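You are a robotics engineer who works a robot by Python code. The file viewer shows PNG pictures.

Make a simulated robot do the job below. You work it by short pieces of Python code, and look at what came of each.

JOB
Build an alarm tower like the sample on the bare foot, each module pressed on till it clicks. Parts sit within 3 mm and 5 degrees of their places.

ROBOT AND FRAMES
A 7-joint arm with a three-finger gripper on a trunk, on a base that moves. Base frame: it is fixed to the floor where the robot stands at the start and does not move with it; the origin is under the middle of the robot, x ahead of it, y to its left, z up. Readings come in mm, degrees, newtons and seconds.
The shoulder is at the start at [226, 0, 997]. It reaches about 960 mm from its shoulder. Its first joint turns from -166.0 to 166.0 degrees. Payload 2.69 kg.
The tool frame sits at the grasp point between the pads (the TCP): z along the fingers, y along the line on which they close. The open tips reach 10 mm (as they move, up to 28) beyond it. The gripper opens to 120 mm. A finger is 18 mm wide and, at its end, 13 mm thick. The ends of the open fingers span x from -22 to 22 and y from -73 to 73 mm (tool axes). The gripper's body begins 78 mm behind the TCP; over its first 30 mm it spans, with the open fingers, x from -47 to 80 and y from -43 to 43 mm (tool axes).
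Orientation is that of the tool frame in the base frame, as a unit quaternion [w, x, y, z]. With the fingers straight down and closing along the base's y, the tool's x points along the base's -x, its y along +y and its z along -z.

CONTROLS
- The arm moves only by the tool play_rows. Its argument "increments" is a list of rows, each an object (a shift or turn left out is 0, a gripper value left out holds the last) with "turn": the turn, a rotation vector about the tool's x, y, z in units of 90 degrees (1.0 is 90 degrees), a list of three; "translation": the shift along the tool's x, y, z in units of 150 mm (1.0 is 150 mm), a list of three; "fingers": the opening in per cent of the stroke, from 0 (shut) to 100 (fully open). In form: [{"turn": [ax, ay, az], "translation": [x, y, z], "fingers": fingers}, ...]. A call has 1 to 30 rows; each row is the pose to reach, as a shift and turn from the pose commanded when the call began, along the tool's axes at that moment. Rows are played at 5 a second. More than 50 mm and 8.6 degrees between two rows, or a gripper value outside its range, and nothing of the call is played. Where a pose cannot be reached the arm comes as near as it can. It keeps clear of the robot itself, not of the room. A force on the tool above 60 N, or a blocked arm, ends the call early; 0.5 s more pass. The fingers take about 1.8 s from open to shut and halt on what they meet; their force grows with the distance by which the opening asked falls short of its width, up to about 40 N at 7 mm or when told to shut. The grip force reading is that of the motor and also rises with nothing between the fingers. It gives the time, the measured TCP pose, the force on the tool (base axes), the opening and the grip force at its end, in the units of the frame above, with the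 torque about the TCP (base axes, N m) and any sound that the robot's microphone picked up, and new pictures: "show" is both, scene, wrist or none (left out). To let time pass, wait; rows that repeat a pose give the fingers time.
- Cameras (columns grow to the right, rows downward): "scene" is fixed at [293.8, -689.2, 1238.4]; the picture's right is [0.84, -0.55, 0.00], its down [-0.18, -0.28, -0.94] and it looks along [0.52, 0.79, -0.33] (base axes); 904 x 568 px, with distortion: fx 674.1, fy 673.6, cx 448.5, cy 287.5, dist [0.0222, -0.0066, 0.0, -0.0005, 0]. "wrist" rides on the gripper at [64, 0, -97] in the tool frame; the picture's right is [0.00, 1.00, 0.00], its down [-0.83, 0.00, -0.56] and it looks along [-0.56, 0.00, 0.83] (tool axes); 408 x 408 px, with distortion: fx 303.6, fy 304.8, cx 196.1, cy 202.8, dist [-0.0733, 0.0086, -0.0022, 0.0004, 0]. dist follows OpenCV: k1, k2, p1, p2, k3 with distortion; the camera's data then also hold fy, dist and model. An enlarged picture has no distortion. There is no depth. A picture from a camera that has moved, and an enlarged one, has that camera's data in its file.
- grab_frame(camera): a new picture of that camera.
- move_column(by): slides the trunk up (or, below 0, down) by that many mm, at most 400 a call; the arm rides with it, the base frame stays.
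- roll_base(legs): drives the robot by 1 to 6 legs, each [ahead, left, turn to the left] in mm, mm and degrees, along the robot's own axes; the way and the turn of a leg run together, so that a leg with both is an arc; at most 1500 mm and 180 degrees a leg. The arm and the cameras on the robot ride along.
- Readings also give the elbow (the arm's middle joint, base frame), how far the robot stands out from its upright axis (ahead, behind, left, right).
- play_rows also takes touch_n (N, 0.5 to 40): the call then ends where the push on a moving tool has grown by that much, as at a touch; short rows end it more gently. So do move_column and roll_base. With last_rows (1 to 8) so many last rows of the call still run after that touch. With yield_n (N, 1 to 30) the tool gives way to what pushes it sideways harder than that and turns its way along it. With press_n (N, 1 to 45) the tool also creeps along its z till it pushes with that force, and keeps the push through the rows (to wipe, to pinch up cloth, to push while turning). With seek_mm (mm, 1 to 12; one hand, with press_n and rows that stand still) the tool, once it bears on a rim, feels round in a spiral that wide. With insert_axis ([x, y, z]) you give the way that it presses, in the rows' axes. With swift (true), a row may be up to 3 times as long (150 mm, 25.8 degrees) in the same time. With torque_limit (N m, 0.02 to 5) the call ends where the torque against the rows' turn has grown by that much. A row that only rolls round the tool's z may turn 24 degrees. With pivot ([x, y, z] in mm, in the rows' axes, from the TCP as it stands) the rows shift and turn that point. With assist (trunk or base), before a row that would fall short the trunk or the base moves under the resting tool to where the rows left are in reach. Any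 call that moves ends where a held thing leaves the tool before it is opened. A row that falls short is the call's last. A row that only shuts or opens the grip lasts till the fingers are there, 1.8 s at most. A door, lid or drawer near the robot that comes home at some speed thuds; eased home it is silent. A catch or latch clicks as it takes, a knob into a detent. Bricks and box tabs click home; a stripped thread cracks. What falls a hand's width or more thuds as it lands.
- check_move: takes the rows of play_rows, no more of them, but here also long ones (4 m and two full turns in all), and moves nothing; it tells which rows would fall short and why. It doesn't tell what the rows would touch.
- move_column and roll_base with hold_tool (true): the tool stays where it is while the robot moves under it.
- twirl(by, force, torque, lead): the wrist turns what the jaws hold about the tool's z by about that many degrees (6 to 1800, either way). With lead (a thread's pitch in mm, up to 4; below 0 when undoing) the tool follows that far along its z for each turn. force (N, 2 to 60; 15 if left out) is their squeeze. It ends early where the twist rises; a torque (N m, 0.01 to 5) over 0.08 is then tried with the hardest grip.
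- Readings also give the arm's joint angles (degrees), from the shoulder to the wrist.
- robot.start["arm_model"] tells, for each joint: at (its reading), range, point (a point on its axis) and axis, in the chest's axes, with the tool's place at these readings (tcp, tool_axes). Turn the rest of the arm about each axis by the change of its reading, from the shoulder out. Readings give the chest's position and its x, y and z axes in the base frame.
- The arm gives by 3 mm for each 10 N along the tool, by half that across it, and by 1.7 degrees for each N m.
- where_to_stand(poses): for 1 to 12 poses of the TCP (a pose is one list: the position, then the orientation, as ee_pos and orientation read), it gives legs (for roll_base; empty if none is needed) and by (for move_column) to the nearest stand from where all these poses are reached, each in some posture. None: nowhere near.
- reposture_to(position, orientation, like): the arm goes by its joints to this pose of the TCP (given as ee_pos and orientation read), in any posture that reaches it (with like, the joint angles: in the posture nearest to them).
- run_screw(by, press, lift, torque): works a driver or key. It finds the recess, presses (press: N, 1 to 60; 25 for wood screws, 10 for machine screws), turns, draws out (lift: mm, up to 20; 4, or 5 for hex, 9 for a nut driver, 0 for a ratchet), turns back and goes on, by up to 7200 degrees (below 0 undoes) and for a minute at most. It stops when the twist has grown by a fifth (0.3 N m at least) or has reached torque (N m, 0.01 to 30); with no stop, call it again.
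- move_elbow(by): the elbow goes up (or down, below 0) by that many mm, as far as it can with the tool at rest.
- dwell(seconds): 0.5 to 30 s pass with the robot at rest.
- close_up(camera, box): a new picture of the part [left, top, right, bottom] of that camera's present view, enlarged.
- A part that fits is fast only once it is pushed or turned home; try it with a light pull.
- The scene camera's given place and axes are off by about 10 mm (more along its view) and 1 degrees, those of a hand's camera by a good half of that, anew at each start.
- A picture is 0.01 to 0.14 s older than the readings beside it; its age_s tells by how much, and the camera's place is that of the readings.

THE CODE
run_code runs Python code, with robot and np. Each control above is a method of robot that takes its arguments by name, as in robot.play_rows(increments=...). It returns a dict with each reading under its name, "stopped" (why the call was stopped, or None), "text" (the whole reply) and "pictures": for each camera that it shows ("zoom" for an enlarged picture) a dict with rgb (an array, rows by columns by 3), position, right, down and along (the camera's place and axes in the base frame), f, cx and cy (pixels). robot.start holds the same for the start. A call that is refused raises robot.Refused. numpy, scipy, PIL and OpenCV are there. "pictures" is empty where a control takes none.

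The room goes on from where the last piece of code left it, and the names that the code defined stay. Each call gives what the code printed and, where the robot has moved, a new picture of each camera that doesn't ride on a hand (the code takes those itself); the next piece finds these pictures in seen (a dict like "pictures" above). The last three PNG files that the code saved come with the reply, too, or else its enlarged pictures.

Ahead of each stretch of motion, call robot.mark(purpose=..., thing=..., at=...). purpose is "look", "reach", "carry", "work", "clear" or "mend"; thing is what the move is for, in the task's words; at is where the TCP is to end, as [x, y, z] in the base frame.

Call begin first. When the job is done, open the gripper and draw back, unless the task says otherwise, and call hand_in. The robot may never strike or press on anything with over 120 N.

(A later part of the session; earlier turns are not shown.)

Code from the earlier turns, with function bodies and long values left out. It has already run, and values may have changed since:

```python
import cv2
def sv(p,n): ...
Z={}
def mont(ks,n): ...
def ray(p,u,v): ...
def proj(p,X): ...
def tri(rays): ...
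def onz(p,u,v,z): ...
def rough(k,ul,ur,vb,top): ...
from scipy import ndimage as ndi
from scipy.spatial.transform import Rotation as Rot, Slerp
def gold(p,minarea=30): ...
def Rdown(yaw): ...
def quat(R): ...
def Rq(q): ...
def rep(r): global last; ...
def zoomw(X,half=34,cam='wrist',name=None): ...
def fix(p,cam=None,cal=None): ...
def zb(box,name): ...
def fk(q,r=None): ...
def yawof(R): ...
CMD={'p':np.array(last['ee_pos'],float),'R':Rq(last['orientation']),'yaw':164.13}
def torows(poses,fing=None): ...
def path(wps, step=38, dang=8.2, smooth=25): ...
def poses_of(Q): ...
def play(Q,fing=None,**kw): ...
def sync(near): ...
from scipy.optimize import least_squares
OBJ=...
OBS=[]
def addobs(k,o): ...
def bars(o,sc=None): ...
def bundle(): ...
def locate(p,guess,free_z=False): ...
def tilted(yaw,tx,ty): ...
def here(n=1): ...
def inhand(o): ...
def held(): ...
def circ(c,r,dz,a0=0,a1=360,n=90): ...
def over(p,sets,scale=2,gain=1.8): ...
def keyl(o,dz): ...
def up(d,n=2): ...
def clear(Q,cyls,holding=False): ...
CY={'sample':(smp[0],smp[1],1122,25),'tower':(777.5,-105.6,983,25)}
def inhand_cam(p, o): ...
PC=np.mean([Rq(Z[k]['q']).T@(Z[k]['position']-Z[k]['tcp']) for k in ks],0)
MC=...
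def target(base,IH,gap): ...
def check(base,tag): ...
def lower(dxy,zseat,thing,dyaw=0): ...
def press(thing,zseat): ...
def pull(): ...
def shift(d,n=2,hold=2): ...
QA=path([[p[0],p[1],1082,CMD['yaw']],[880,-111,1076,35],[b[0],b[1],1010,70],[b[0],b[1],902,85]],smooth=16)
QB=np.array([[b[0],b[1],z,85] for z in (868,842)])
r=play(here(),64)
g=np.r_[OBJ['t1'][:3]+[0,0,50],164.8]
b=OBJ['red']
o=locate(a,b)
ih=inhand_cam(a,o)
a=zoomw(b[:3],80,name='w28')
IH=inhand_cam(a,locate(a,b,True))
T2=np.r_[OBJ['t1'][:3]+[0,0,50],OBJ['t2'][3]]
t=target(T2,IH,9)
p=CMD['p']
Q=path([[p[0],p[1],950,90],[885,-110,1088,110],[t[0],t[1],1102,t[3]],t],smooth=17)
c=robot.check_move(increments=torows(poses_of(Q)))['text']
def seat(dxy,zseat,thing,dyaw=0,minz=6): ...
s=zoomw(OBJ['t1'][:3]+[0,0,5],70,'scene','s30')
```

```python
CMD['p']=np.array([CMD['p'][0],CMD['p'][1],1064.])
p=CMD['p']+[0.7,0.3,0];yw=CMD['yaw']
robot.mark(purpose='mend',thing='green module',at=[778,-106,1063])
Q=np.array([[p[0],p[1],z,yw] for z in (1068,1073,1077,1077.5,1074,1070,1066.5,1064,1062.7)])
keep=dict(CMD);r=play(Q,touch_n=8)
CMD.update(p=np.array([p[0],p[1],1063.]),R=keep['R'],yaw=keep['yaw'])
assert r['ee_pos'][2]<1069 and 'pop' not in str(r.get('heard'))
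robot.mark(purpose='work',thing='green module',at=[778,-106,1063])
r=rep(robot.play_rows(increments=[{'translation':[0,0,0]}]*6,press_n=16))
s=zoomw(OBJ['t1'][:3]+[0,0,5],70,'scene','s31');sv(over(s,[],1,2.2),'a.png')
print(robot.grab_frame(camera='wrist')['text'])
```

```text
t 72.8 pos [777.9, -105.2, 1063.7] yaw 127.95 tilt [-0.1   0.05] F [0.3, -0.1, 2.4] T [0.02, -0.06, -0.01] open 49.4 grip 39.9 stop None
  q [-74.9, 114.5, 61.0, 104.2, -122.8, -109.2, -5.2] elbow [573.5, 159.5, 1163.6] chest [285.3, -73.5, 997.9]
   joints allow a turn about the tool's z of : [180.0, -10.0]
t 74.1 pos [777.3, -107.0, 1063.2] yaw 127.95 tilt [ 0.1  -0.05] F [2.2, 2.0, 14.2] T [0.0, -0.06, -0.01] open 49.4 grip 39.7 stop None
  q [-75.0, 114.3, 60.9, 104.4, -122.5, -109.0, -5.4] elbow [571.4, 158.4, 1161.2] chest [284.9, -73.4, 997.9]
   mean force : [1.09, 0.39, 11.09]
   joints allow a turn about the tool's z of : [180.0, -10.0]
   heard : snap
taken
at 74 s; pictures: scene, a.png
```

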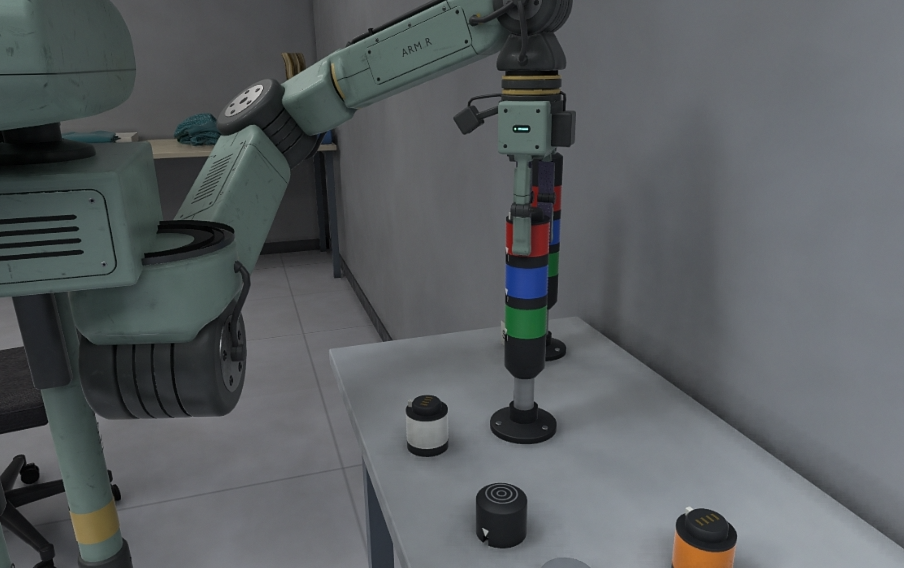

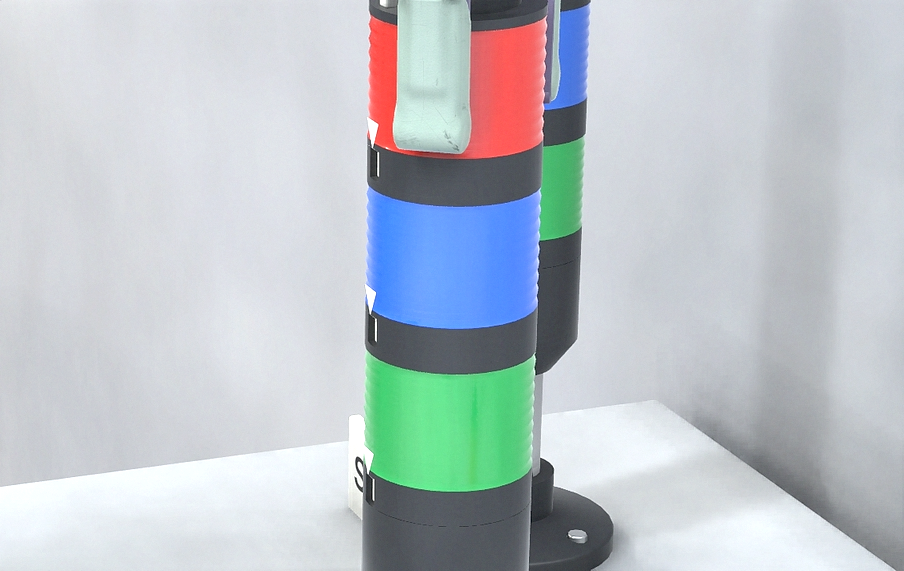

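```python
def ease(h,first,goals=(4.5,0.5,-2.8)):
    f=np.array(last['ft_force'],float);d=np.array(first,float)
    for gl in goals:
        dz=max((f[2]-gl)/2.5,0)
        r=shift([d[0],d[1],dz],2 if dz>2.5 else 1,2)
        if r.get('heard'): return False
        f=np.array(r['mean force']);T=r['ft_torque']
        e=f[:2]-np.array([-T[1],T[0]])/h;print('   moment',e*h)
        d=np.clip(e/7.0,-0.5,0.5)
    return True
ok=ease(0.14,(0.1,0.05));print(ok)
s=zoomw(OBJ['t1'][:3]+[0,0,5],70,'scene','s32');sv(over(s,[],1,2.2),'a.png')
ZT=OBJ['blue'][2]-60.2
c0=onz(fix(Z['cap']),674-452+226,156,ZT+46);print(c0)
s=zoomw(c0+[0,0,-22],47,'scene','cap2');sv(over(s,[(circ(c0,25,-46),(255,255,0)),(circ(c0,15,0),(255,0,0))],2,1.8)[:,400:1400],'b.png')
```

```text
t 75.0 pos [777.4, -107.0, 1063.2] yaw 127.95 tilt [0.05 0.1 ] F [-0.2, 1.3, 4.5] T [-0.02, -0.11, -0.02] open 49.4 grip 40.2 stop None
  q [-75.0, 114.3, 60.8, 104.4, -122.5, -109.2, -5.4] elbow [572.3, 155.1, 1162.1] chest [285.3, -73.5, 997.7]
   mean force : [0.34, 0.41, 5.19]
   joints allow a turn about the tool's z of : [180.0, -10.0]
   moment [-0.06  0.08]
t 75.7 pos [777.6, -107.0, 1063.2] yaw 127.95 tilt [-0.1   0.05] F [-0.6, 1.1, 0.3] T [-0.03, -0.08, 0.01] open 49.4 grip 39.8 stop None
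  q [-74.9, 114.3, 60.8, 104.4, -122.6, -109.2, -5.4] elbow [572.3, 155.1, 1162.1] chest [285.5, -73.5, 997.7]
   mean force : [0.1, 0.17, -0.11]
   joints allow a turn about the tool's z of : [180.0, -10.0]
   moment [-0.07  0.05]
t 76.4 pos [777.4, -106.9, 1063.2] yaw 127.95 tilt [-0.1   0.05] F [1.6, -1.0, -3.2] T [-0.04, -0.11, 0.02] open 49.4 grip 39.8 stop None
  q [-75.0, 114.2, 60.7, 104.4, -122.6, -109.2, -5.4] elbow [572.3, 155.1, 1162.1] chest [285.8, -73.6, 997.7]
   mean force : [2.17, -0.98, -2.73]
   joints allow a turn about the tool's z of : [180.0, -10.0]
   moment [ 0.19 -0.1 ]
True
[ 632.77 -254.34  848.52]
at 76 s; pictures: scene, a.png, b.png
```

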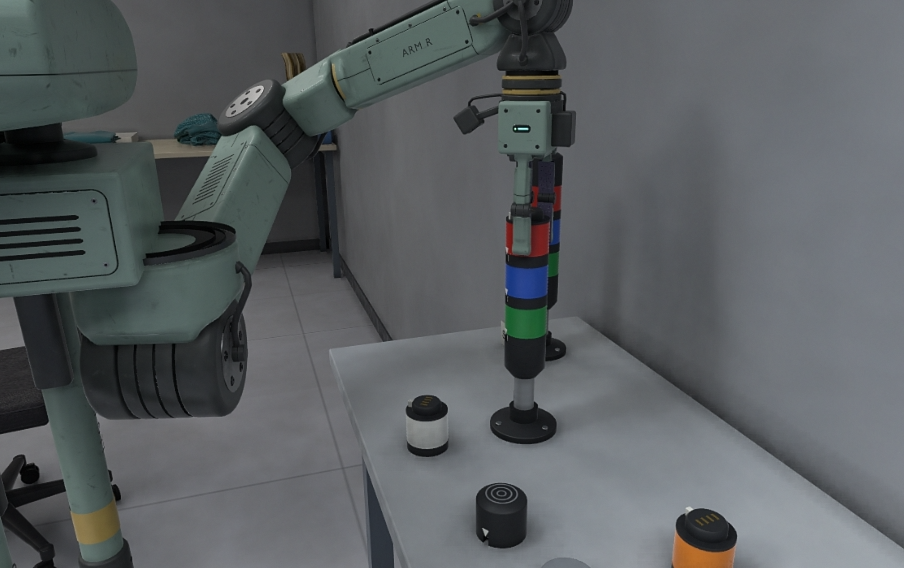

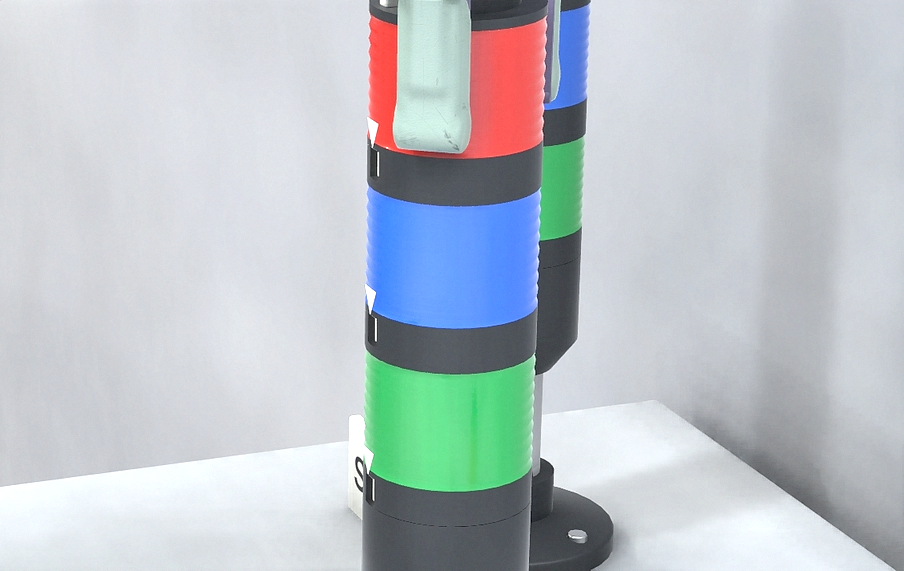

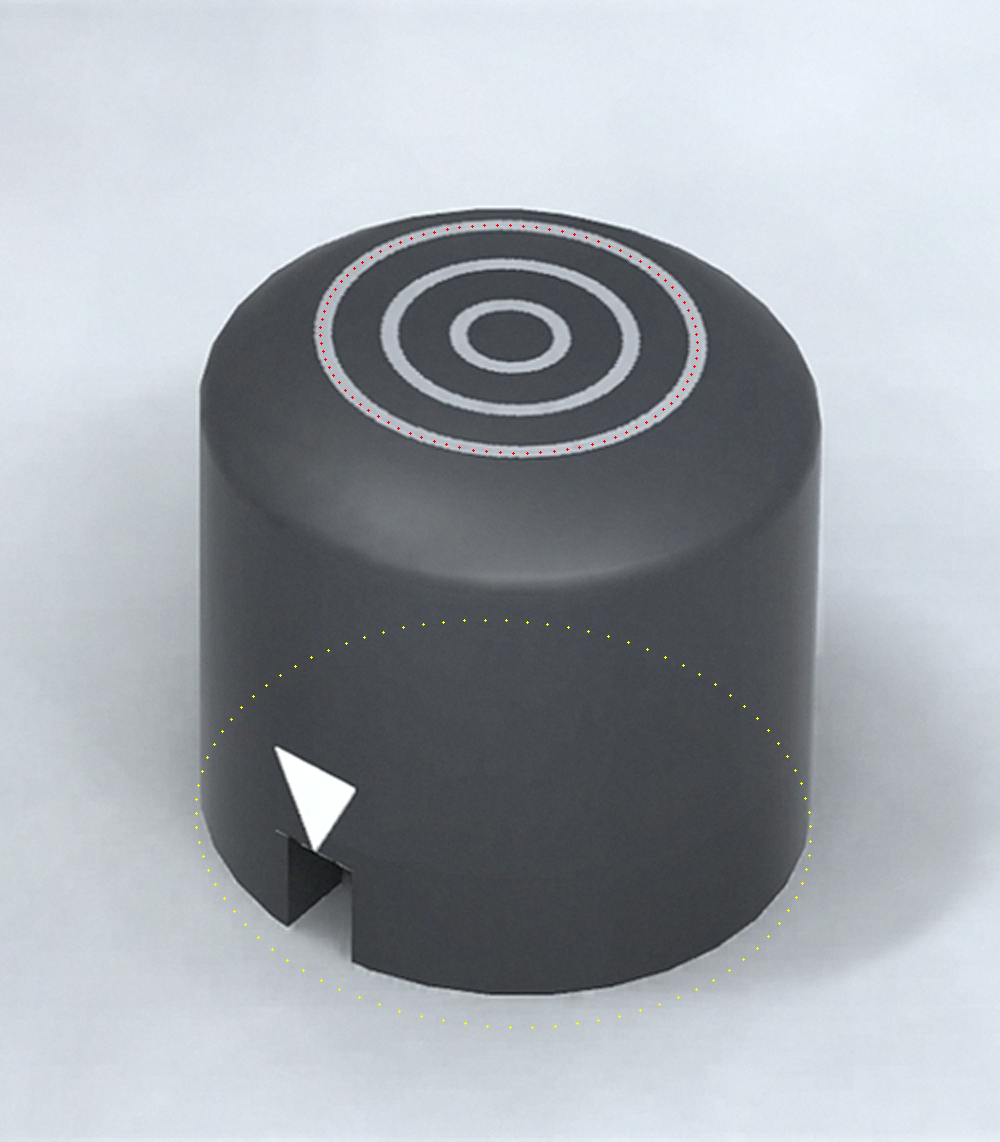

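```python
cz=fix(Z['cap2']);cv=lambda u,v:((u+400+.5)/2-.5,(v+.5)/2-.5)
P=np.array([onz(cz,*cv(u,v),ZT) for u,v in [(509,994),(352,962),(700,953),(790,878),(230,869),(288,926)]])
cc=least_squares(lambda c:np.linalg.norm(P[:,:2]-c,axis=1)-24.9,[635,-252]);print(cc.x,cc.fun);cc=cc.x
o,d=ray(cz,*cv(510,336));tt=np.dot(cc-o[:2],d[:2])/np.dot(d[:2],d[:2]);top=o+tt*d;print(top,top[2]-ZT)
m=(P[1]+P[5])/2;print(np.degrees(np.arctan2(m[1]-cc[1],m[0]-cc[0]))%360,np.linalg.norm(P[1]-P[5]))
CAP=np.r_[(cc+top[:2])/2,top[2],np.degrees(np.arctan2(m[1]-cc[1],m[0]-cc[0]))%360];HC=top[2]-ZT
def simik(Q,q0):
    q=np.array(q0,float);out=[]
    def err(q,p,R):
        pts,Rr=fk(q);return np.r_[pts[-1]-p,200*Rot.from_matrix(Rr@R.T).as_rotvec()]
    for x in Q:
        for it in range(4):
            e=err(q,x[:3],Rdown(x[3]));J=np.stack([(err(q+0.01*np.eye(7)[i],x[:3],Rdown(x[3]))-e)/0.01 for i in range(7)],1)
            q=q-np.linalg.pinv(J)@e
        out.append(q.copy())
    return np.array(out)
def armclear(qs,cyl):
    x,y,top,r=cyl;res=[]
    for q in qs:
        P=fk(q)[0];S=[(P[3],70)]+[(P[2]+(P[3]-P[2])*f,55) for f in np.linspace(0,1,6)]+[(P[3]+(P[4]-P[3])*f,55) for f in (0.5,1)]+[(P[4]+(P[5]-P[4])*f,48) for f in np.linspace(0,1,10)]
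        res.append(int(min(np.hypot(max(np.hypot(c[0]-x,c[1]-y)-r,0),max(c[2]-top,0))-rr for c,rr in S)))
    return res
CMD['p']=np.array([CMD['p'][0],CMD['p'][1],1064.2]);print(CMD['p'])
p=CMD['p'];CY['tower']=(778,-106,1083,25);CY['white']=(655,-77,863,25)
QA=path([[p[0],p[1],1128,CMD['yaw']],[690,-200,1120,136],[CAP[0],CAP[1],1020,148],[CAP[0],CAP[1],892,152]],smooth=16);print(QA)
QB=np.array([[CAP[0],CAP[1],z,152] for z in (865,838)])
qs=simik(np.vstack([QA,QB]),last['joint angles']);print(qs.round(0));print([fk(q)[0][3].round(0) for q in qs[-4:]]);print('arm',armclear(qs,CY['tower']))
clear(np.vstack([QA,QB]),CY)
print(robot.check_move(increments=torows(poses_of(np.vstack([QA,QB,[[CAP[0],CAP[1],1000,148],[690,-200,1135,136],[779,-106,1148,126],[779,-106,1110,126]]]))))['text'])
```

```text
[ 635.08 -251.49] [ 0.    0.09 -0.15  0.13 -0.02 -0.01]
[ 635.07 -251.48  845.94] 43.42490867006393
196.8351821954719 6.520786821424428
[ 779.14 -106.29 1064.2 ]
[[ 779.13 -106.29 1078.34  127.86]
 [ 778.62 -106.84 1106.6   127.9 ]
 [ 762.11 -124.19 1126.02  129.41]
 [ 737.78 -149.77 1124.29  131.64]
 [ 713.46 -175.33 1122.03  133.86]
 [ 689.83 -199.77 1113.81  136.47]
 [ 672.51 -216.4  1088.11  139.82]
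 [ 656.98 -230.95 1059.88  143.21]
 [ 642.06 -244.94 1031.06  146.53]
 [ 635.33 -251.25  997.35  148.67]
 [ 635.07 -251.49  962.    149.81]
 [ 635.07 -251.49  927.    150.91]
 [ 635.07 -251.49  903.67  151.64]
 [ 635.07 -251.49  892.    152.  ]]
[[ -74.  115.   60.  102. -123. -111.   -5.]
 [ -74.  118.   58.   98. -125. -113.   -4.]
 [ -73.  120.   57.   98. -128. -114.   -8.]
 [ -73.  122.   55.  102. -132. -111.  -15.]
 [ -73.  124.   54.  105. -135. -109.  -21.]
 [ -72.  126.   53.  109. -138. -106.  -28.]
 [ -73.  127.   54.  114. -139. -101.  -34.]
 [ -73.  128.   55.  119. -139.  -95.  -40.]
 [ -72.  129.   57.  124. -139.  -90.  -46.]
 [ -72.  130.   60.  128. -138.  -85.  -50.]
 [ -71.  129.   64.  132. -135.  -80.  -52.]
 [ -70.  130.   70.  136. -131.  -74.  -54.]
 [ -68.  130.   74.  138. -129.  -71.  -56.]
 [ -67.  130.   76.  138. -127.  -69.  -57.]
 [ -65.  130.   81.  140. -124.  -65.  -59.]
 [ -62.  130.   87.  141. -119.  -61.  -61.]]
[array([ 574.,   91., 1236.]), array([ 577.,   89., 1236.]), array([ 587.,   81., 1234.]), array([ 598.,   72., 1231.])]
arm [158, 180, 195, 198, 202, 206, 197, 187, 179, 163, 143, 125, 114, 108, 97, 86]
sample [154, 155, 182, 217, 252, 285, 308, 329, 349, 358, 358, 358, 358, 358, 358, 358]
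tower [6, 10, 18, 16, 23, 49, 68, 83, 103, 112, 113, 113, 113, 113, 113, 113]
white [205, 232, 250, 251, 245, 236, 214, 191, 171, 147, 122, 103, 94, 92, 88, 85]
would fall short: row 19 (row 19: the arm would meet the robot's body; short by 77.0 mm and 6.0 degrees; another posture of the arm reaches the last pose; with assist the robot looks for a place from which the rows are in reach)
at 76 s; pictures: scene
```

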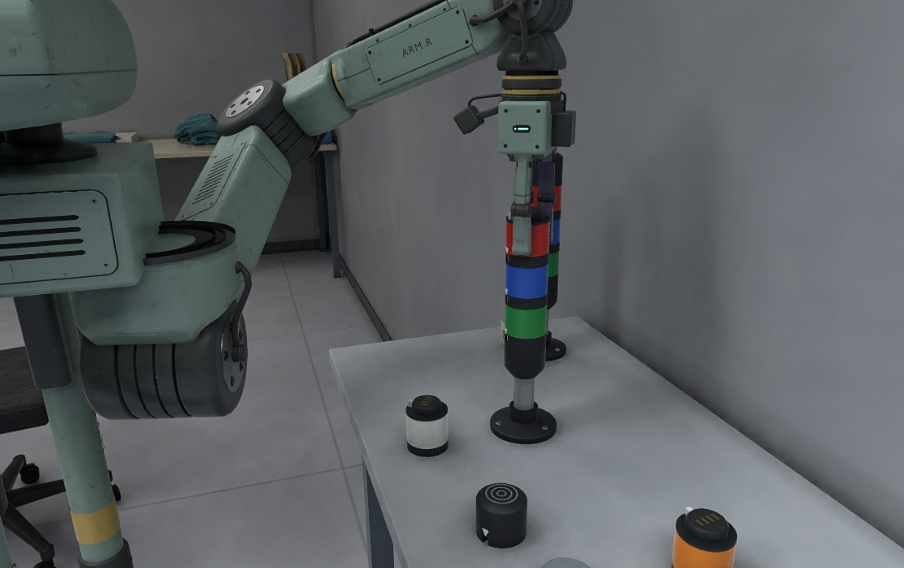

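```python
robot.mark(purpose='clear',thing='red module',at=[778,-106,1101])
r=play(here(),64);assert not r.get('heard')
T3=T2+[0,0,50,0]
a=zoomw(T3[:3],80,name='w33');o=locate(a,T3,True);print(o,inhand_cam(a,o),last['trunk travel left (down, up)'])
by=min(37,last['trunk travel left (down, up)'][1]-1)
r=rep(robot.move_column(by=by));CMD['p']=CMD['p']+[0,0,by]
p=CMD['p']
for yw in (152,140,130,120):
    QA=path([[p[0],p[1],1128,CMD['yaw']],[690,-200,1120,128+(yw-128)*0.33],[CAP[0],CAP[1],1020,128+(yw-128)*0.85],[CAP[0],CAP[1],890,yw]],smooth=13)
    print(yw,robot.check_move(increments=torows(poses_of(np.vstack([QA,[[CAP[0],CAP[1],835,yw],[CAP[0],CAP[1],1000,yw-8],[690,-200,1130,yw-20],[779,-106,1140,yw-32],[779,-106,1100,yw-32],[779,-106,1160,yw-32]]]))))['text'])
```

```text
t 77.4 pos [777.1, -106.7, 1063.5] yaw 127.95 tilt [-0.1   0.05] F [0.0, 0.3, 0.1] T [-0.02, 0.01, 0.0] open 76.7 grip 0.2 stop None
  q [-75.0, 114.2, 60.7, 104.4, -122.6, -109.3, -5.4] elbow [572.3, 155.1, 1162.1] chest [285.5, -73.5, 997.8]
   mean force : [0.42, -0.29, -0.51]
   joints allow a turn about the tool's z of : [180.0, -10.0]
[ 776.4  -105.9  1083.17  164.62] [  0.27  -1.01 -19.22  36.76] [-575.0, 38.0]
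t 78.5 pos [777.3, -105.7, 1100.5] yaw 127.95 tilt [-0.1   0.05] F [-0.4, 0.7, -0.9] T [0.0, 0.06, 0.02] open 76.7 grip 0.0 stop None
  q [-75.1, 114.3, 60.7, 104.4, -122.7, -109.2, -5.4] elbow [571.6, 157.3, 1197.5] chest [286.7, -73.8, 1035.0]
152 every row is in reach
140 every row is in reach
130 every row is in reach
120 every row is in reach
at 78 s; pictures: scene, 245_zoom.png
```

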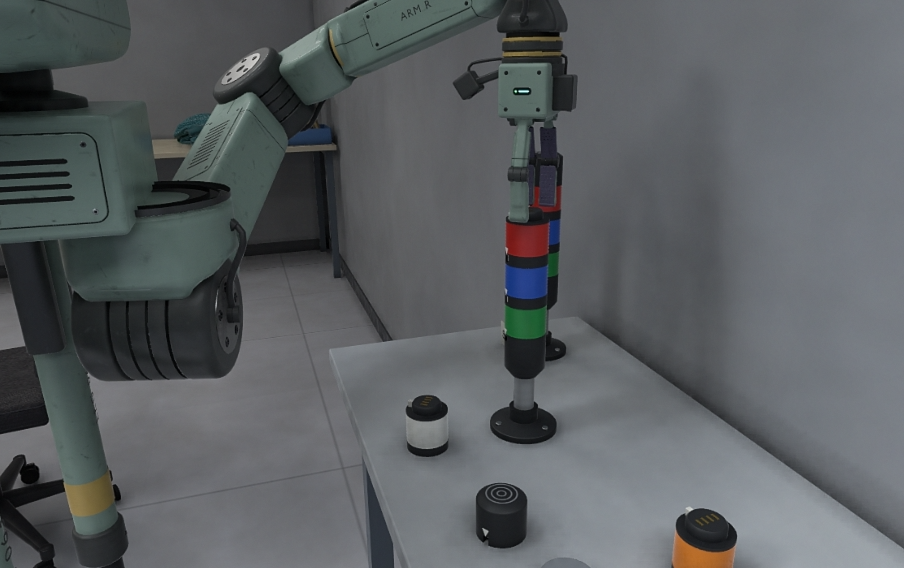

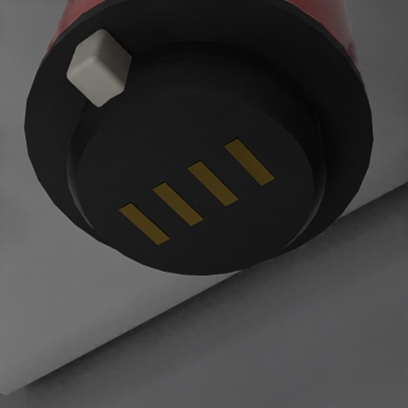

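```python
CMD['p']=np.array([778.0,-106.2,1100.8]);p=CMD['p'];yw=155
QA=path([[p[0],p[1],1134,CMD['yaw']],[690,-200,1124,136],[CAP[0],CAP[1],1020,150],[CAP[0],CAP[1],888,yw]],smooth=12)
clear(QA,CY)
worst=999
for q2 in (100,108,116):
    qs=[];q=np.array(last['joint angles'])
    for x in np.vstack([QA[5:],[[CAP[0],CAP[1],835,yw]]]):
        def err(q):
            pts,Rr=fk(q);return np.r_[pts[-1]-x[:3],200*Rot.from_matrix(Rr@Rdown(x[3]).T).as_rotvec(),q[1]-q2]
        q=least_squares(err,q).x;qs.append(q)
    c=armclear(qs,CY['tower']);print(q2,c,q.round(0),fk(q)[0][3]);worst=min(worst,min(c))
c=robot.check_move(increments=torows(poses_of(QA)))['text'];print(c)
assert worst>20 and 'every row' in c
robot.mark(purpose='reach',thing='black cap module',at=[float(CAP[0]),float(CAP[1]),835])
play(QA,64)
a=zoomw(CAP[:3]+[0,0,-15],75,name='w34')
sv(over(a,[(circ(CAP,25,-HC),(255,255,0)),(circ(CAP,15,0),(255,0,0)),(keyl(CAP,-HC),(0,255,0))]),'a.png')
sv(robot.grab_frame(camera='wrist')['pictures']['wrist'],'b.png')
```

```text
sample [157, 178, 214, 250, 285, 307, 328, 349, 358, 358, 358, 359, 359]
tower [15, 24, 21, 26, 50, 68, 83, 103, 113, 113, 113, 113, 113]
white [240, 255, 256, 249, 242, 217, 193, 172, 147, 121, 102, 93, 91]
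100 [98, 90, 80, 73, 68, 58, 51, 48, 38] [-57. 100.  86. 143. -99. -84. -76.] [ 671.32  107.21 1099.91]
108 [143, 133, 122, 110, 95, 79, 69, 64, 46] [ -58.  108.   89.  143. -102.  -77.  -75.] [ 661.05  101.07 1147.05]
116 [180, 167, 154, 138, 118, 100, 88, 82, 59] [ -58.  116.   91.  143. -105.  -69.  -73.] [ 647.49   88.93 1192.09]
every row is in reach
t 81.6 pos [634.3, -249.5, 887.0] yaw 154.93 tilt [-0.31  0.19] F [0.2, -0.4, 0.3] T [0.01, -0.03, -0.01] open 76.7 grip 0.0 stop None
  q [-58.8, 104.9, 77.4, 140.8, -109.2, -86.5, -73.8] elbow [659.6, 110.8, 1136.0] chest [286.6, -73.8, 1034.7]
   joints allow a turn about the tool's z of : [250.0, -100.0]
at 82 s; pictures: scene, a.png, b.png
```

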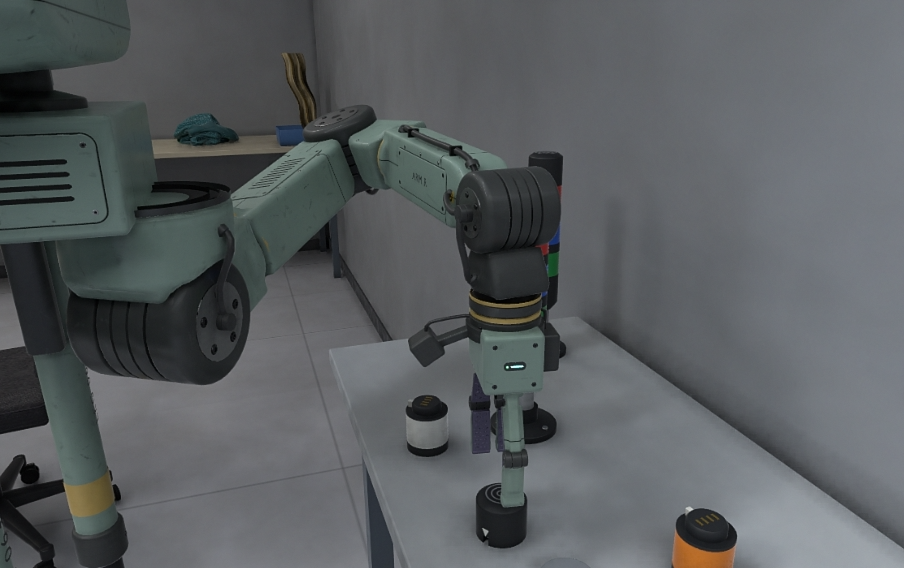

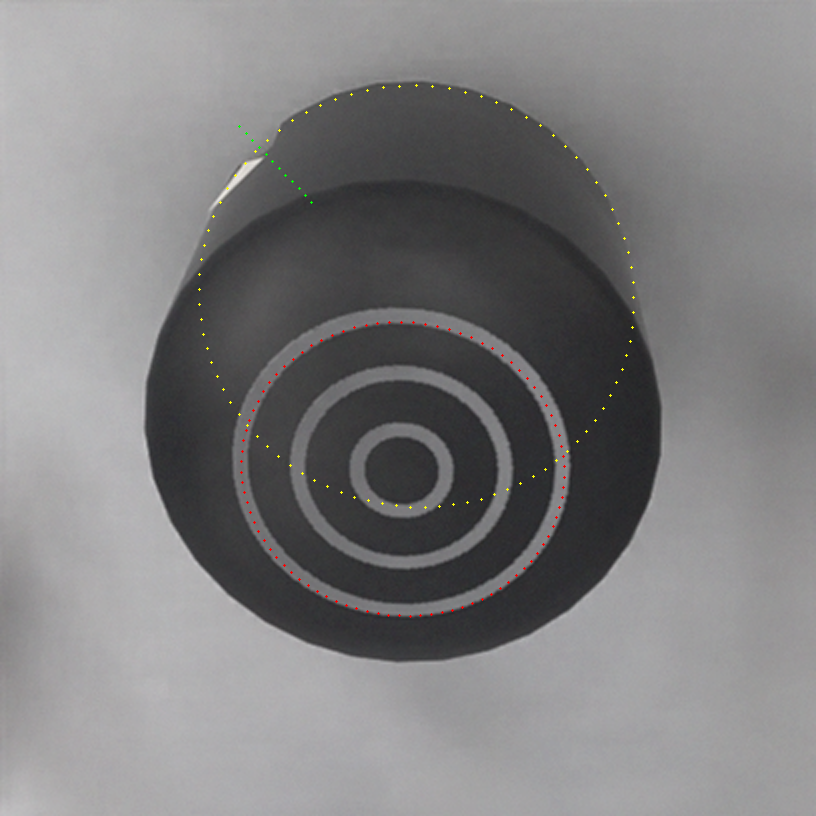

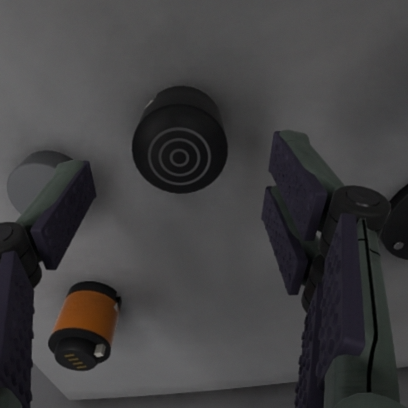

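```python
Wn=fix(robot.grab_frame(camera='wrist')['pictures']['wrist'],'wrist');gp=onz(Wn,42,190,824);print(gp,np.linalg.norm(gp[:2]-CAP[:2]));assert np.linalg.norm(gp[:2]-CAP[:2])>88
def rings(p,guess):
    im=cv2.GaussianBlur(p['rgb'].astype(np.float32).mean(2),(0,0),1.2)
    from scipy.optimize import minimize
    def sc(x,im):
        s=0
        for r in (4.2,9.6,15):
            for dr,w in ((0,1),(-1.6,-.5),(1.6,-.5)):
                uv=proj(fix(p),circ(x,r+dr,0));s+=w*ndi.map_coordinates(im,uv.T[::-1],order=1,mode='nearest').mean()
        return -s
    c=min(([guess[0]+i,guess[1]+j,guess[2]] for i in np.arange(-3,3.1,0.5) for j in np.arange(-3,3.1,0.5)),key=lambda x:sc(x,im))
    s=minimize(lambda x:sc([c[0]+x[0],c[1]+x[1],guess[2]],im),[0,0],method='Nelder-Mead',options={'initial_simplex':[[0,0],[.3,0],[0,.3]]})
    print('  ring score',s.fun)
    return np.r_[c[0]+s.x[0],c[1]+s.x[1],guess[2],guess[3]]
CMD['p']=CMD['p']+[-0.3,1.0,-0.5]
robot.mark(purpose='reach',thing='black cap module',at=[float(CAP[0]),float(CAP[1]),835])
play(path([[CAP[0]-0.3,CAP[1],835.5,yw]],step=22),64)
a=zoomw(CAP[:3]+[0,0,-10],85,name='w35');o=rings(a,CAP);ih=inhand_cam(a,o);print(o,ih)
assert np.hypot(ih[0],ih[1])<3.5
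play(here(),30)
a=zoomw(CAP[:3]+[0,0,-10],85,name='w36');o=rings(a,CAP);IH=inhand_cam(a,o);print(o,IH)
assert 47<last['opening']<52
sets=[(circ(o,25,-HC),(255,255,0)),(circ(o,15,0),(255,0,0)),(keyl(o,-HC),(0,255,0))]
s=zoomw(CAP[:3]+[0,0,-22],47,'scene','s36');sv(over(s,sets)[:,400:1400],'c.png')
yaw=164.7-IH[3];t=np.r_[T3[:3]+[0,0,HC+9]-Rdown(yaw)@IH[:3],yaw];print(t);p=CMD['p']
Q=path([[p[0],p[1],990,147],[690,-198,1132,133],[t[0],t[1],1142,t[3]],t],smooth=17);print(Q)
clear(Q,CY,True);c=robot.check_move(increments=torows(poses_of(Q)))['text'];print(c);assert 'every row' in c
robot.mark(purpose='carry',thing='black cap module',at=[float(t[0]),float(t[1]),float(t[2]-19)])
play(Q)
g=held();a=zoomw(g[:3]+[0,0,-10],85,name='w37')
M=np.stack([a['right'],a['down'],a['along']],1);R=M@MC.T;g[:3]=a['position']-R@PC+R@IH[:3]
G=rings(a,g);print(G,inhand_cam(a,G),T3)
s=zoomw(T3[:3]+[0,0,15],50,'scene','s37');c=zoomw(T3[:3]+15*Rdown(CMD['yaw'])[:,0],70,name='c37')
sets=[(circ(T3,25,-10.2),(255,255,0)),(keyl(T3,-2),(255,255,0)),(circ(G,25,-HC),(255,0,255)),(keyl(G,-HC),(255,0,255))]
sv(over(c,sets),'a.png');sv(over(s,sets)[:,500:1300],'b.png')
```

```text
[ 625.92 -344.38  824.  ] 93.34881148772602
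t 83.1 pos [634.3, -251.0, 837.4] yaw 154.93 tilt [-0.31  0.19] F [0.2, 1.1, 0.4] T [-0.03, 0.0, 0.01] open 76.7 grip 0.0 stop None
  q [-57.4, 101.7, 86.4, 142.6, -100.2, -83.2, -75.8] elbow [672.0, 105.3, 1108.7] chest [286.6, -73.8, 1034.8]
   joints allow a turn about the tool's z of : [250.0, -100.0]
  ring score -109.29789733886719
[ 635.68 -251.71  845.94  196.84] [-0.28 -0.62 -8.7  42.  ]
t 84.2 pos [634.3, -250.9, 837.2] yaw 154.93 tilt [-0.31  0.19] F [0.2, 0.1, 0.0] T [-0.03, -0.01, -0.03] open 49.1 grip 39.4 stop None
  q [-57.4, 101.7, 86.4, 142.6, -100.2, -83.1, -75.8] elbow [672.0, 105.3, 1108.7] chest [286.6, -73.8, 1034.7]
   mean force : [0.23, 0.16, -0.01]
   joints allow a turn about the tool's z of : [250.0, -100.0]
  ring score -123.38725280761719
[ 635.63 -251.75  845.94  196.84] [-0.35 -0.74 -8.88 41.99]
[ 778.67 -105.64 1126.59  122.71]
[[ 634.77 -251.49  850.07  154.25]
 [ 634.77 -251.49  879.2   152.74]
 [ 634.77 -251.49  915.62  150.85]
 [ 634.8  -251.46  952.03  148.96]
 [ 636.94 -249.39  988.24  146.83]
 [ 647.13 -239.52 1021.67  143.87]
 [ 659.55 -227.49 1053.71  140.72]
 [ 672.01 -215.42 1085.74  137.56]
 [ 685.3  -202.47 1117.03  134.35]
 [ 707.16 -180.11 1133.45  131.03]
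 [ 732.28 -153.96 1136.77  128.09]
 [ 757.18 -128.02 1139.34  125.2 ]
 [ 773.37 -111.15 1135.72  123.32]
 [ 778.67 -105.64 1126.59  122.71]]
sample [362, 362, 363, 367, 366, 352, 337, 322, 304, 274, 238, 202, 179, 169]
tower [117, 119, 124, 124, 121, 110, 93, 81, 66, 46, 22, 15, 11, 2]
white [98, 102, 109, 126, 147, 165, 182, 204, 228, 239, 241, 245, 244, 236]
every row is in reach
t 87.6 pos [778.2, -106.4, 1126.7] yaw 122.77 tilt [-0.36  0.06] F [0.3, 0.4, -0.2] T [-0.03, 0.0, 0.0] open 49.1 grip 39.7 stop None
  q [-71.8, 113.3, 57.4, 100.3, -121.9, -114.8, -1.2] elbow [586.2, 144.6, 1194.5] chest [286.6, -73.8, 1034.8]
   joints allow a turn about the tool's z of : [170.0, -20.0]
  ring score -134.6955108642578
[ 781.04 -106.22 1135.14  164.76] [-0.44 -0.74 -8.88 42.04] [ 778.23 -106.34 1083.04  164.8 ]
at 88 s; pictures: scene, c.png, a.png, b.png
```

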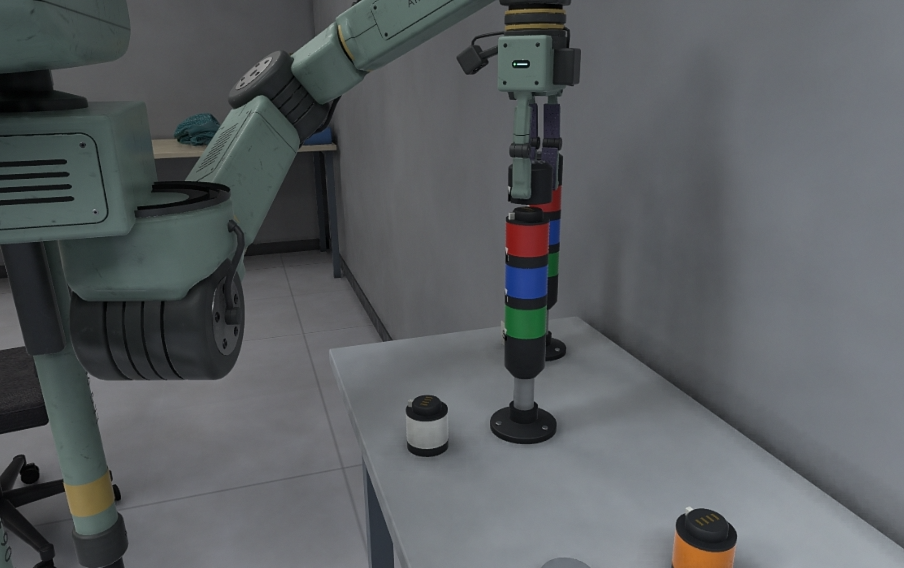

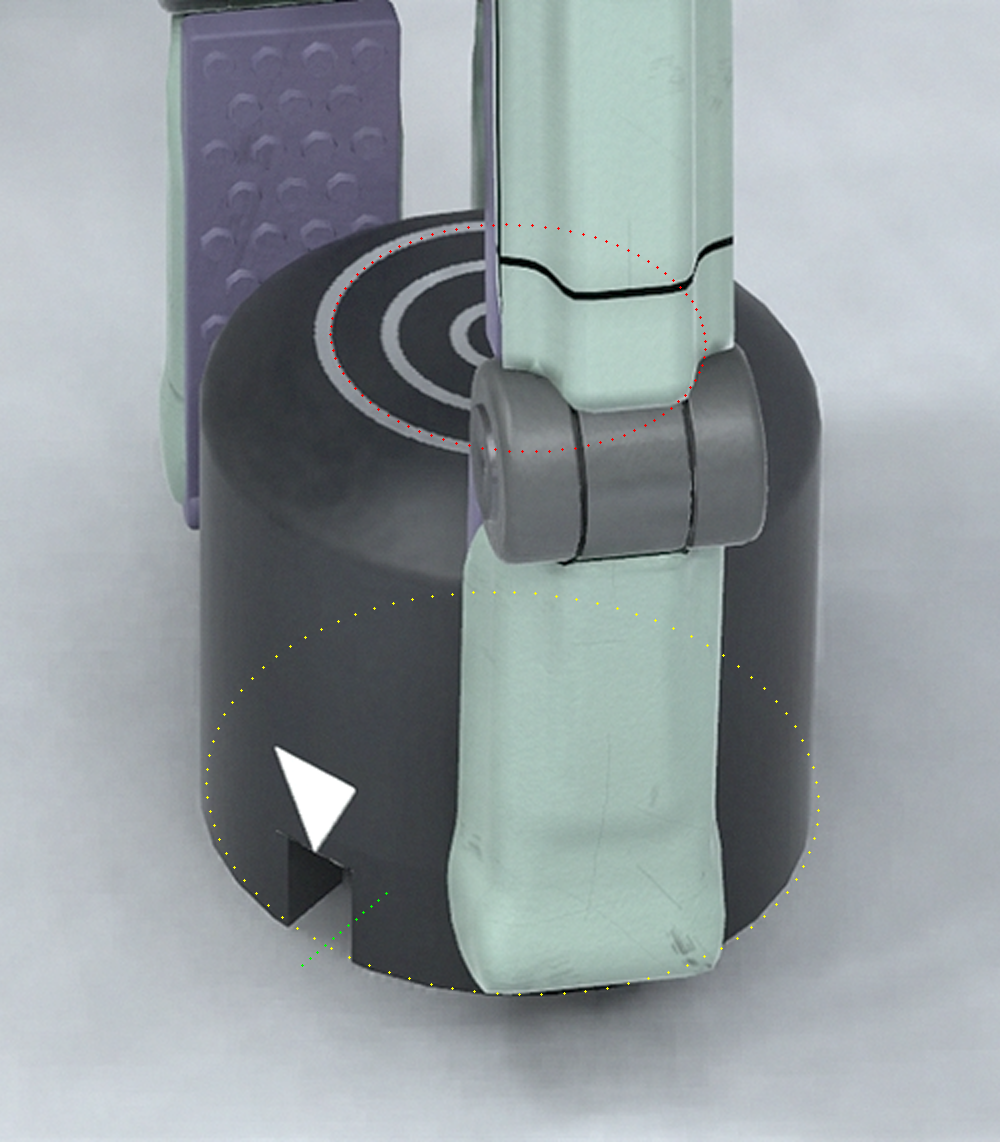

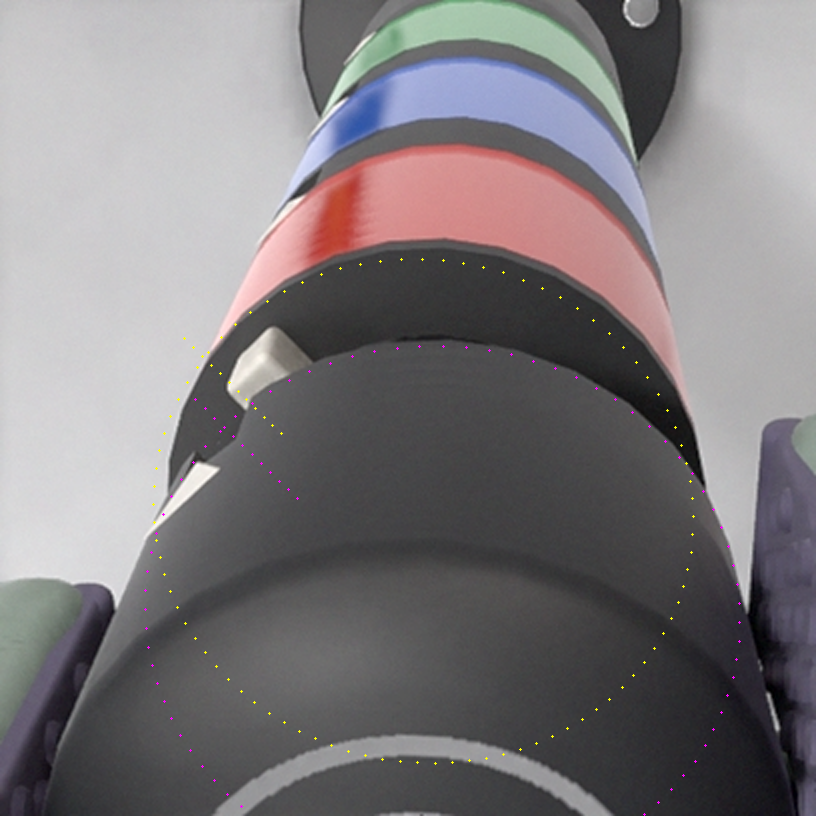

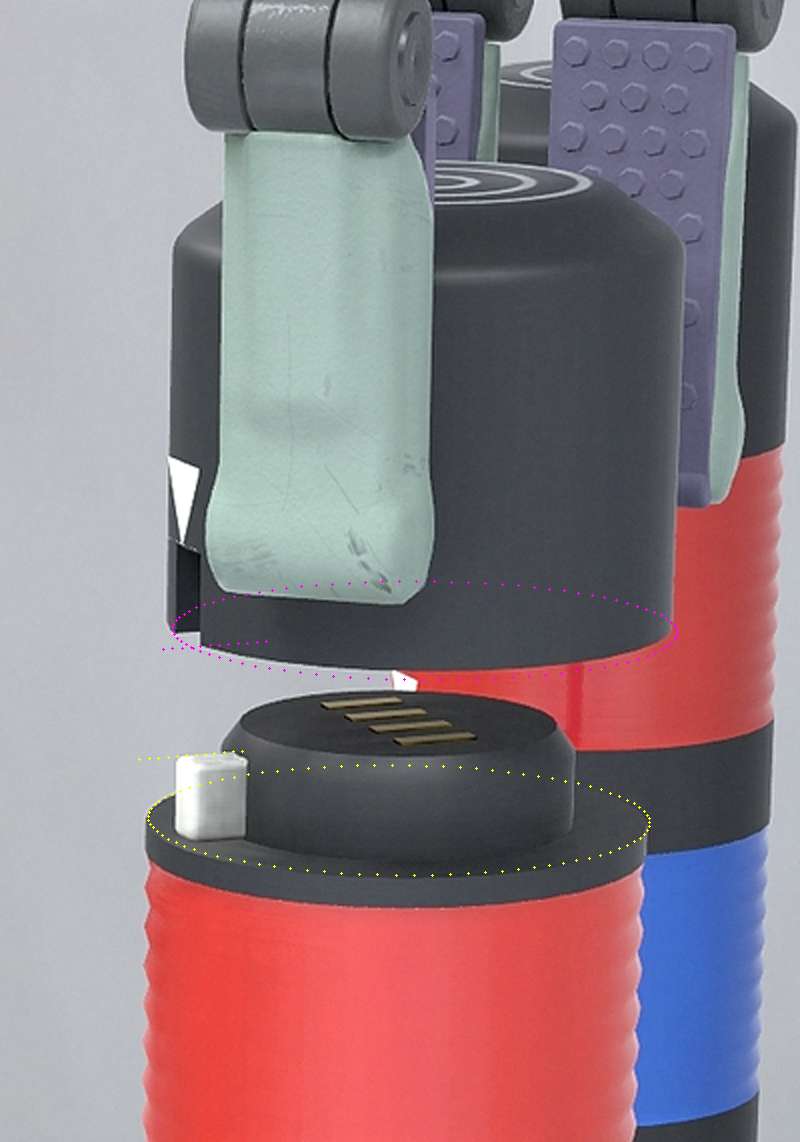

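```python
zs=t[2]-19.6
p=CMD['p']+[-1.9,0.85,0];yw=CMD['yaw']
Q=np.array([[p[0],p[1],p[2]+(zs-p[2])*f,yw] for f in (0.12,0.32,0.53,0.72,0.88,1,1)])
robot.mark(purpose='carry',thing='black cap module',at=[float(p[0]),float(p[1]),float(zs)])
r=play(Q,touch_n=6)
CMD.update(p=np.array([p[0],p[1],zs]),R=Rdown(yw),yaw=yw)
s=zoomw(T3[:3]+[0,0,5],47,'scene','s38');sv(over(s,[],1,2.2),'a.png')
c=zoomw(T3[:3]+15*Rdown(CMD['yaw'])[:,0],70,name='c38');sv(over(c,[]),'b.png')
```

```text
t 89.2 pos [777.8, -104.5, 1107.8] yaw 122.77 tilt [-0.41 -0.04] F [0.5, -0.3, 1.0] T [0.0, -0.02, 0.0] open 49.1 grip 39.7 stop None
  q [-72.5, 111.4, 58.0, 103.1, -120.9, -113.6, -2.0] elbow [590.0, 156.9, 1186.3] chest [286.6, -73.9, 1034.8]
   joints allow a turn about the tool's z of : [170.0, -20.0]
at 89 s; pictures: scene, a.png, b.png
```

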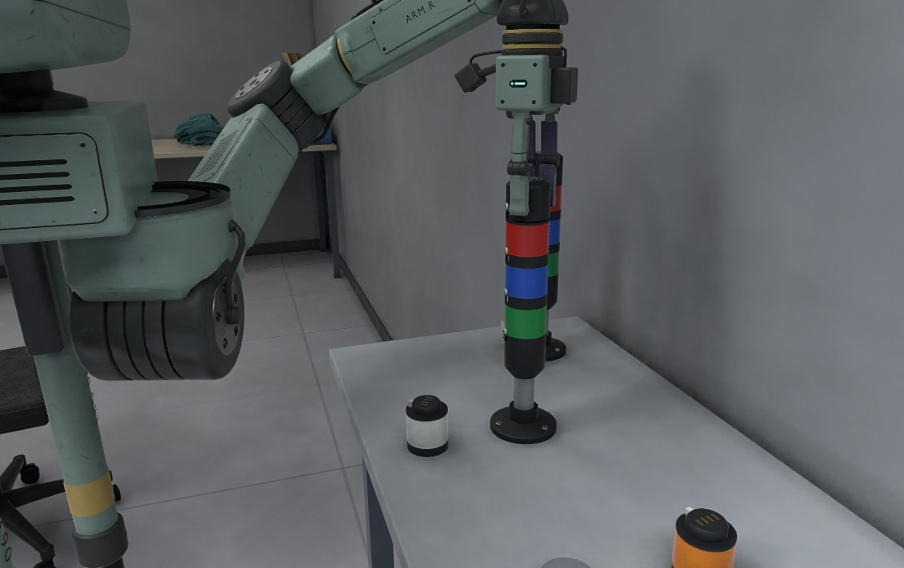

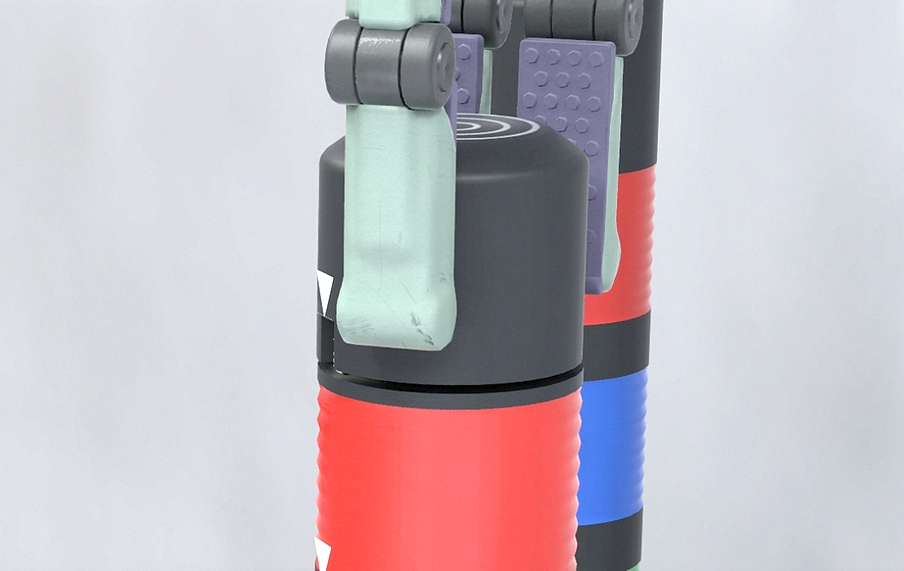

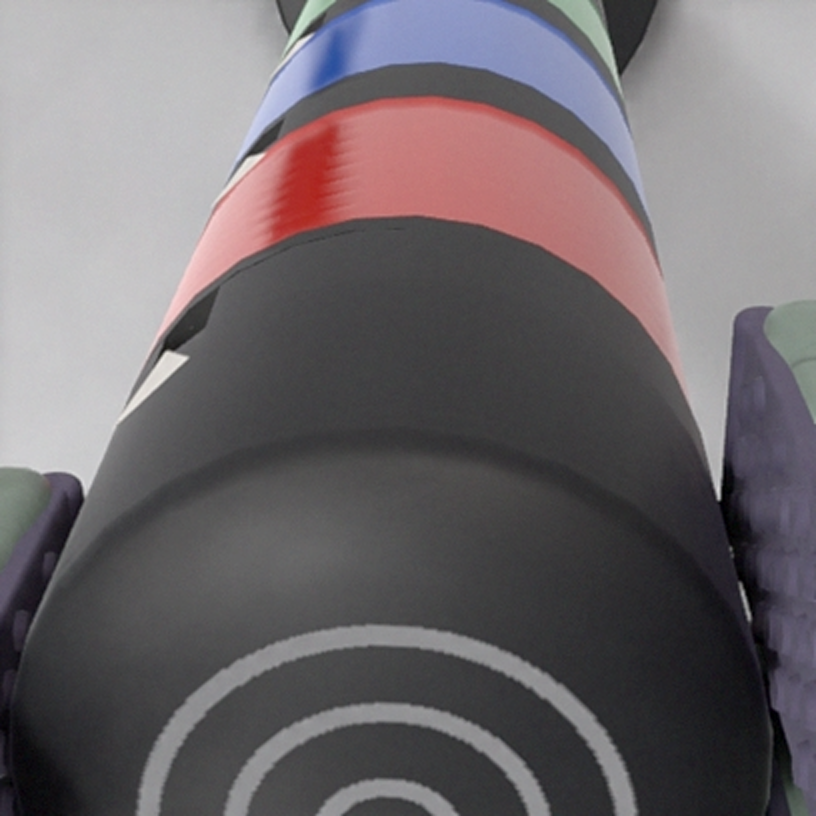

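```python
robot.mark(purpose='work',thing='black cap module',at=[777.5,-105,1106.4])
r=rep(robot.play_rows(increments=[{'translation':[0,0,0]}]*6,press_n=17))
s=zoomw(T3[:3]+[0,0,-75],85,'scene','s39');sv(over(s,[],1,2.2),'a.png')
```

```text
t 90.6 pos [778.5, -104.9, 1106.5] yaw 122.51 tilt [0.11 0.2 ] F [2.0, 0.3, 14.7] T [0.11, -0.14, -0.01] open 49.1 grip 39.2 stop None
  q [-72.6, 111.1, 57.9, 103.7, -120.4, -113.3, -2.3] elbow [587.7, 156.2, 1180.0] chest [284.8, -72.5, 1035.2]
   mean force : [1.95, -0.18, 13.06]
   joints allow a turn about the tool's z of : [170.0, -30.0]
   heard : snap
at 91 s; pictures: scene, a.png
```

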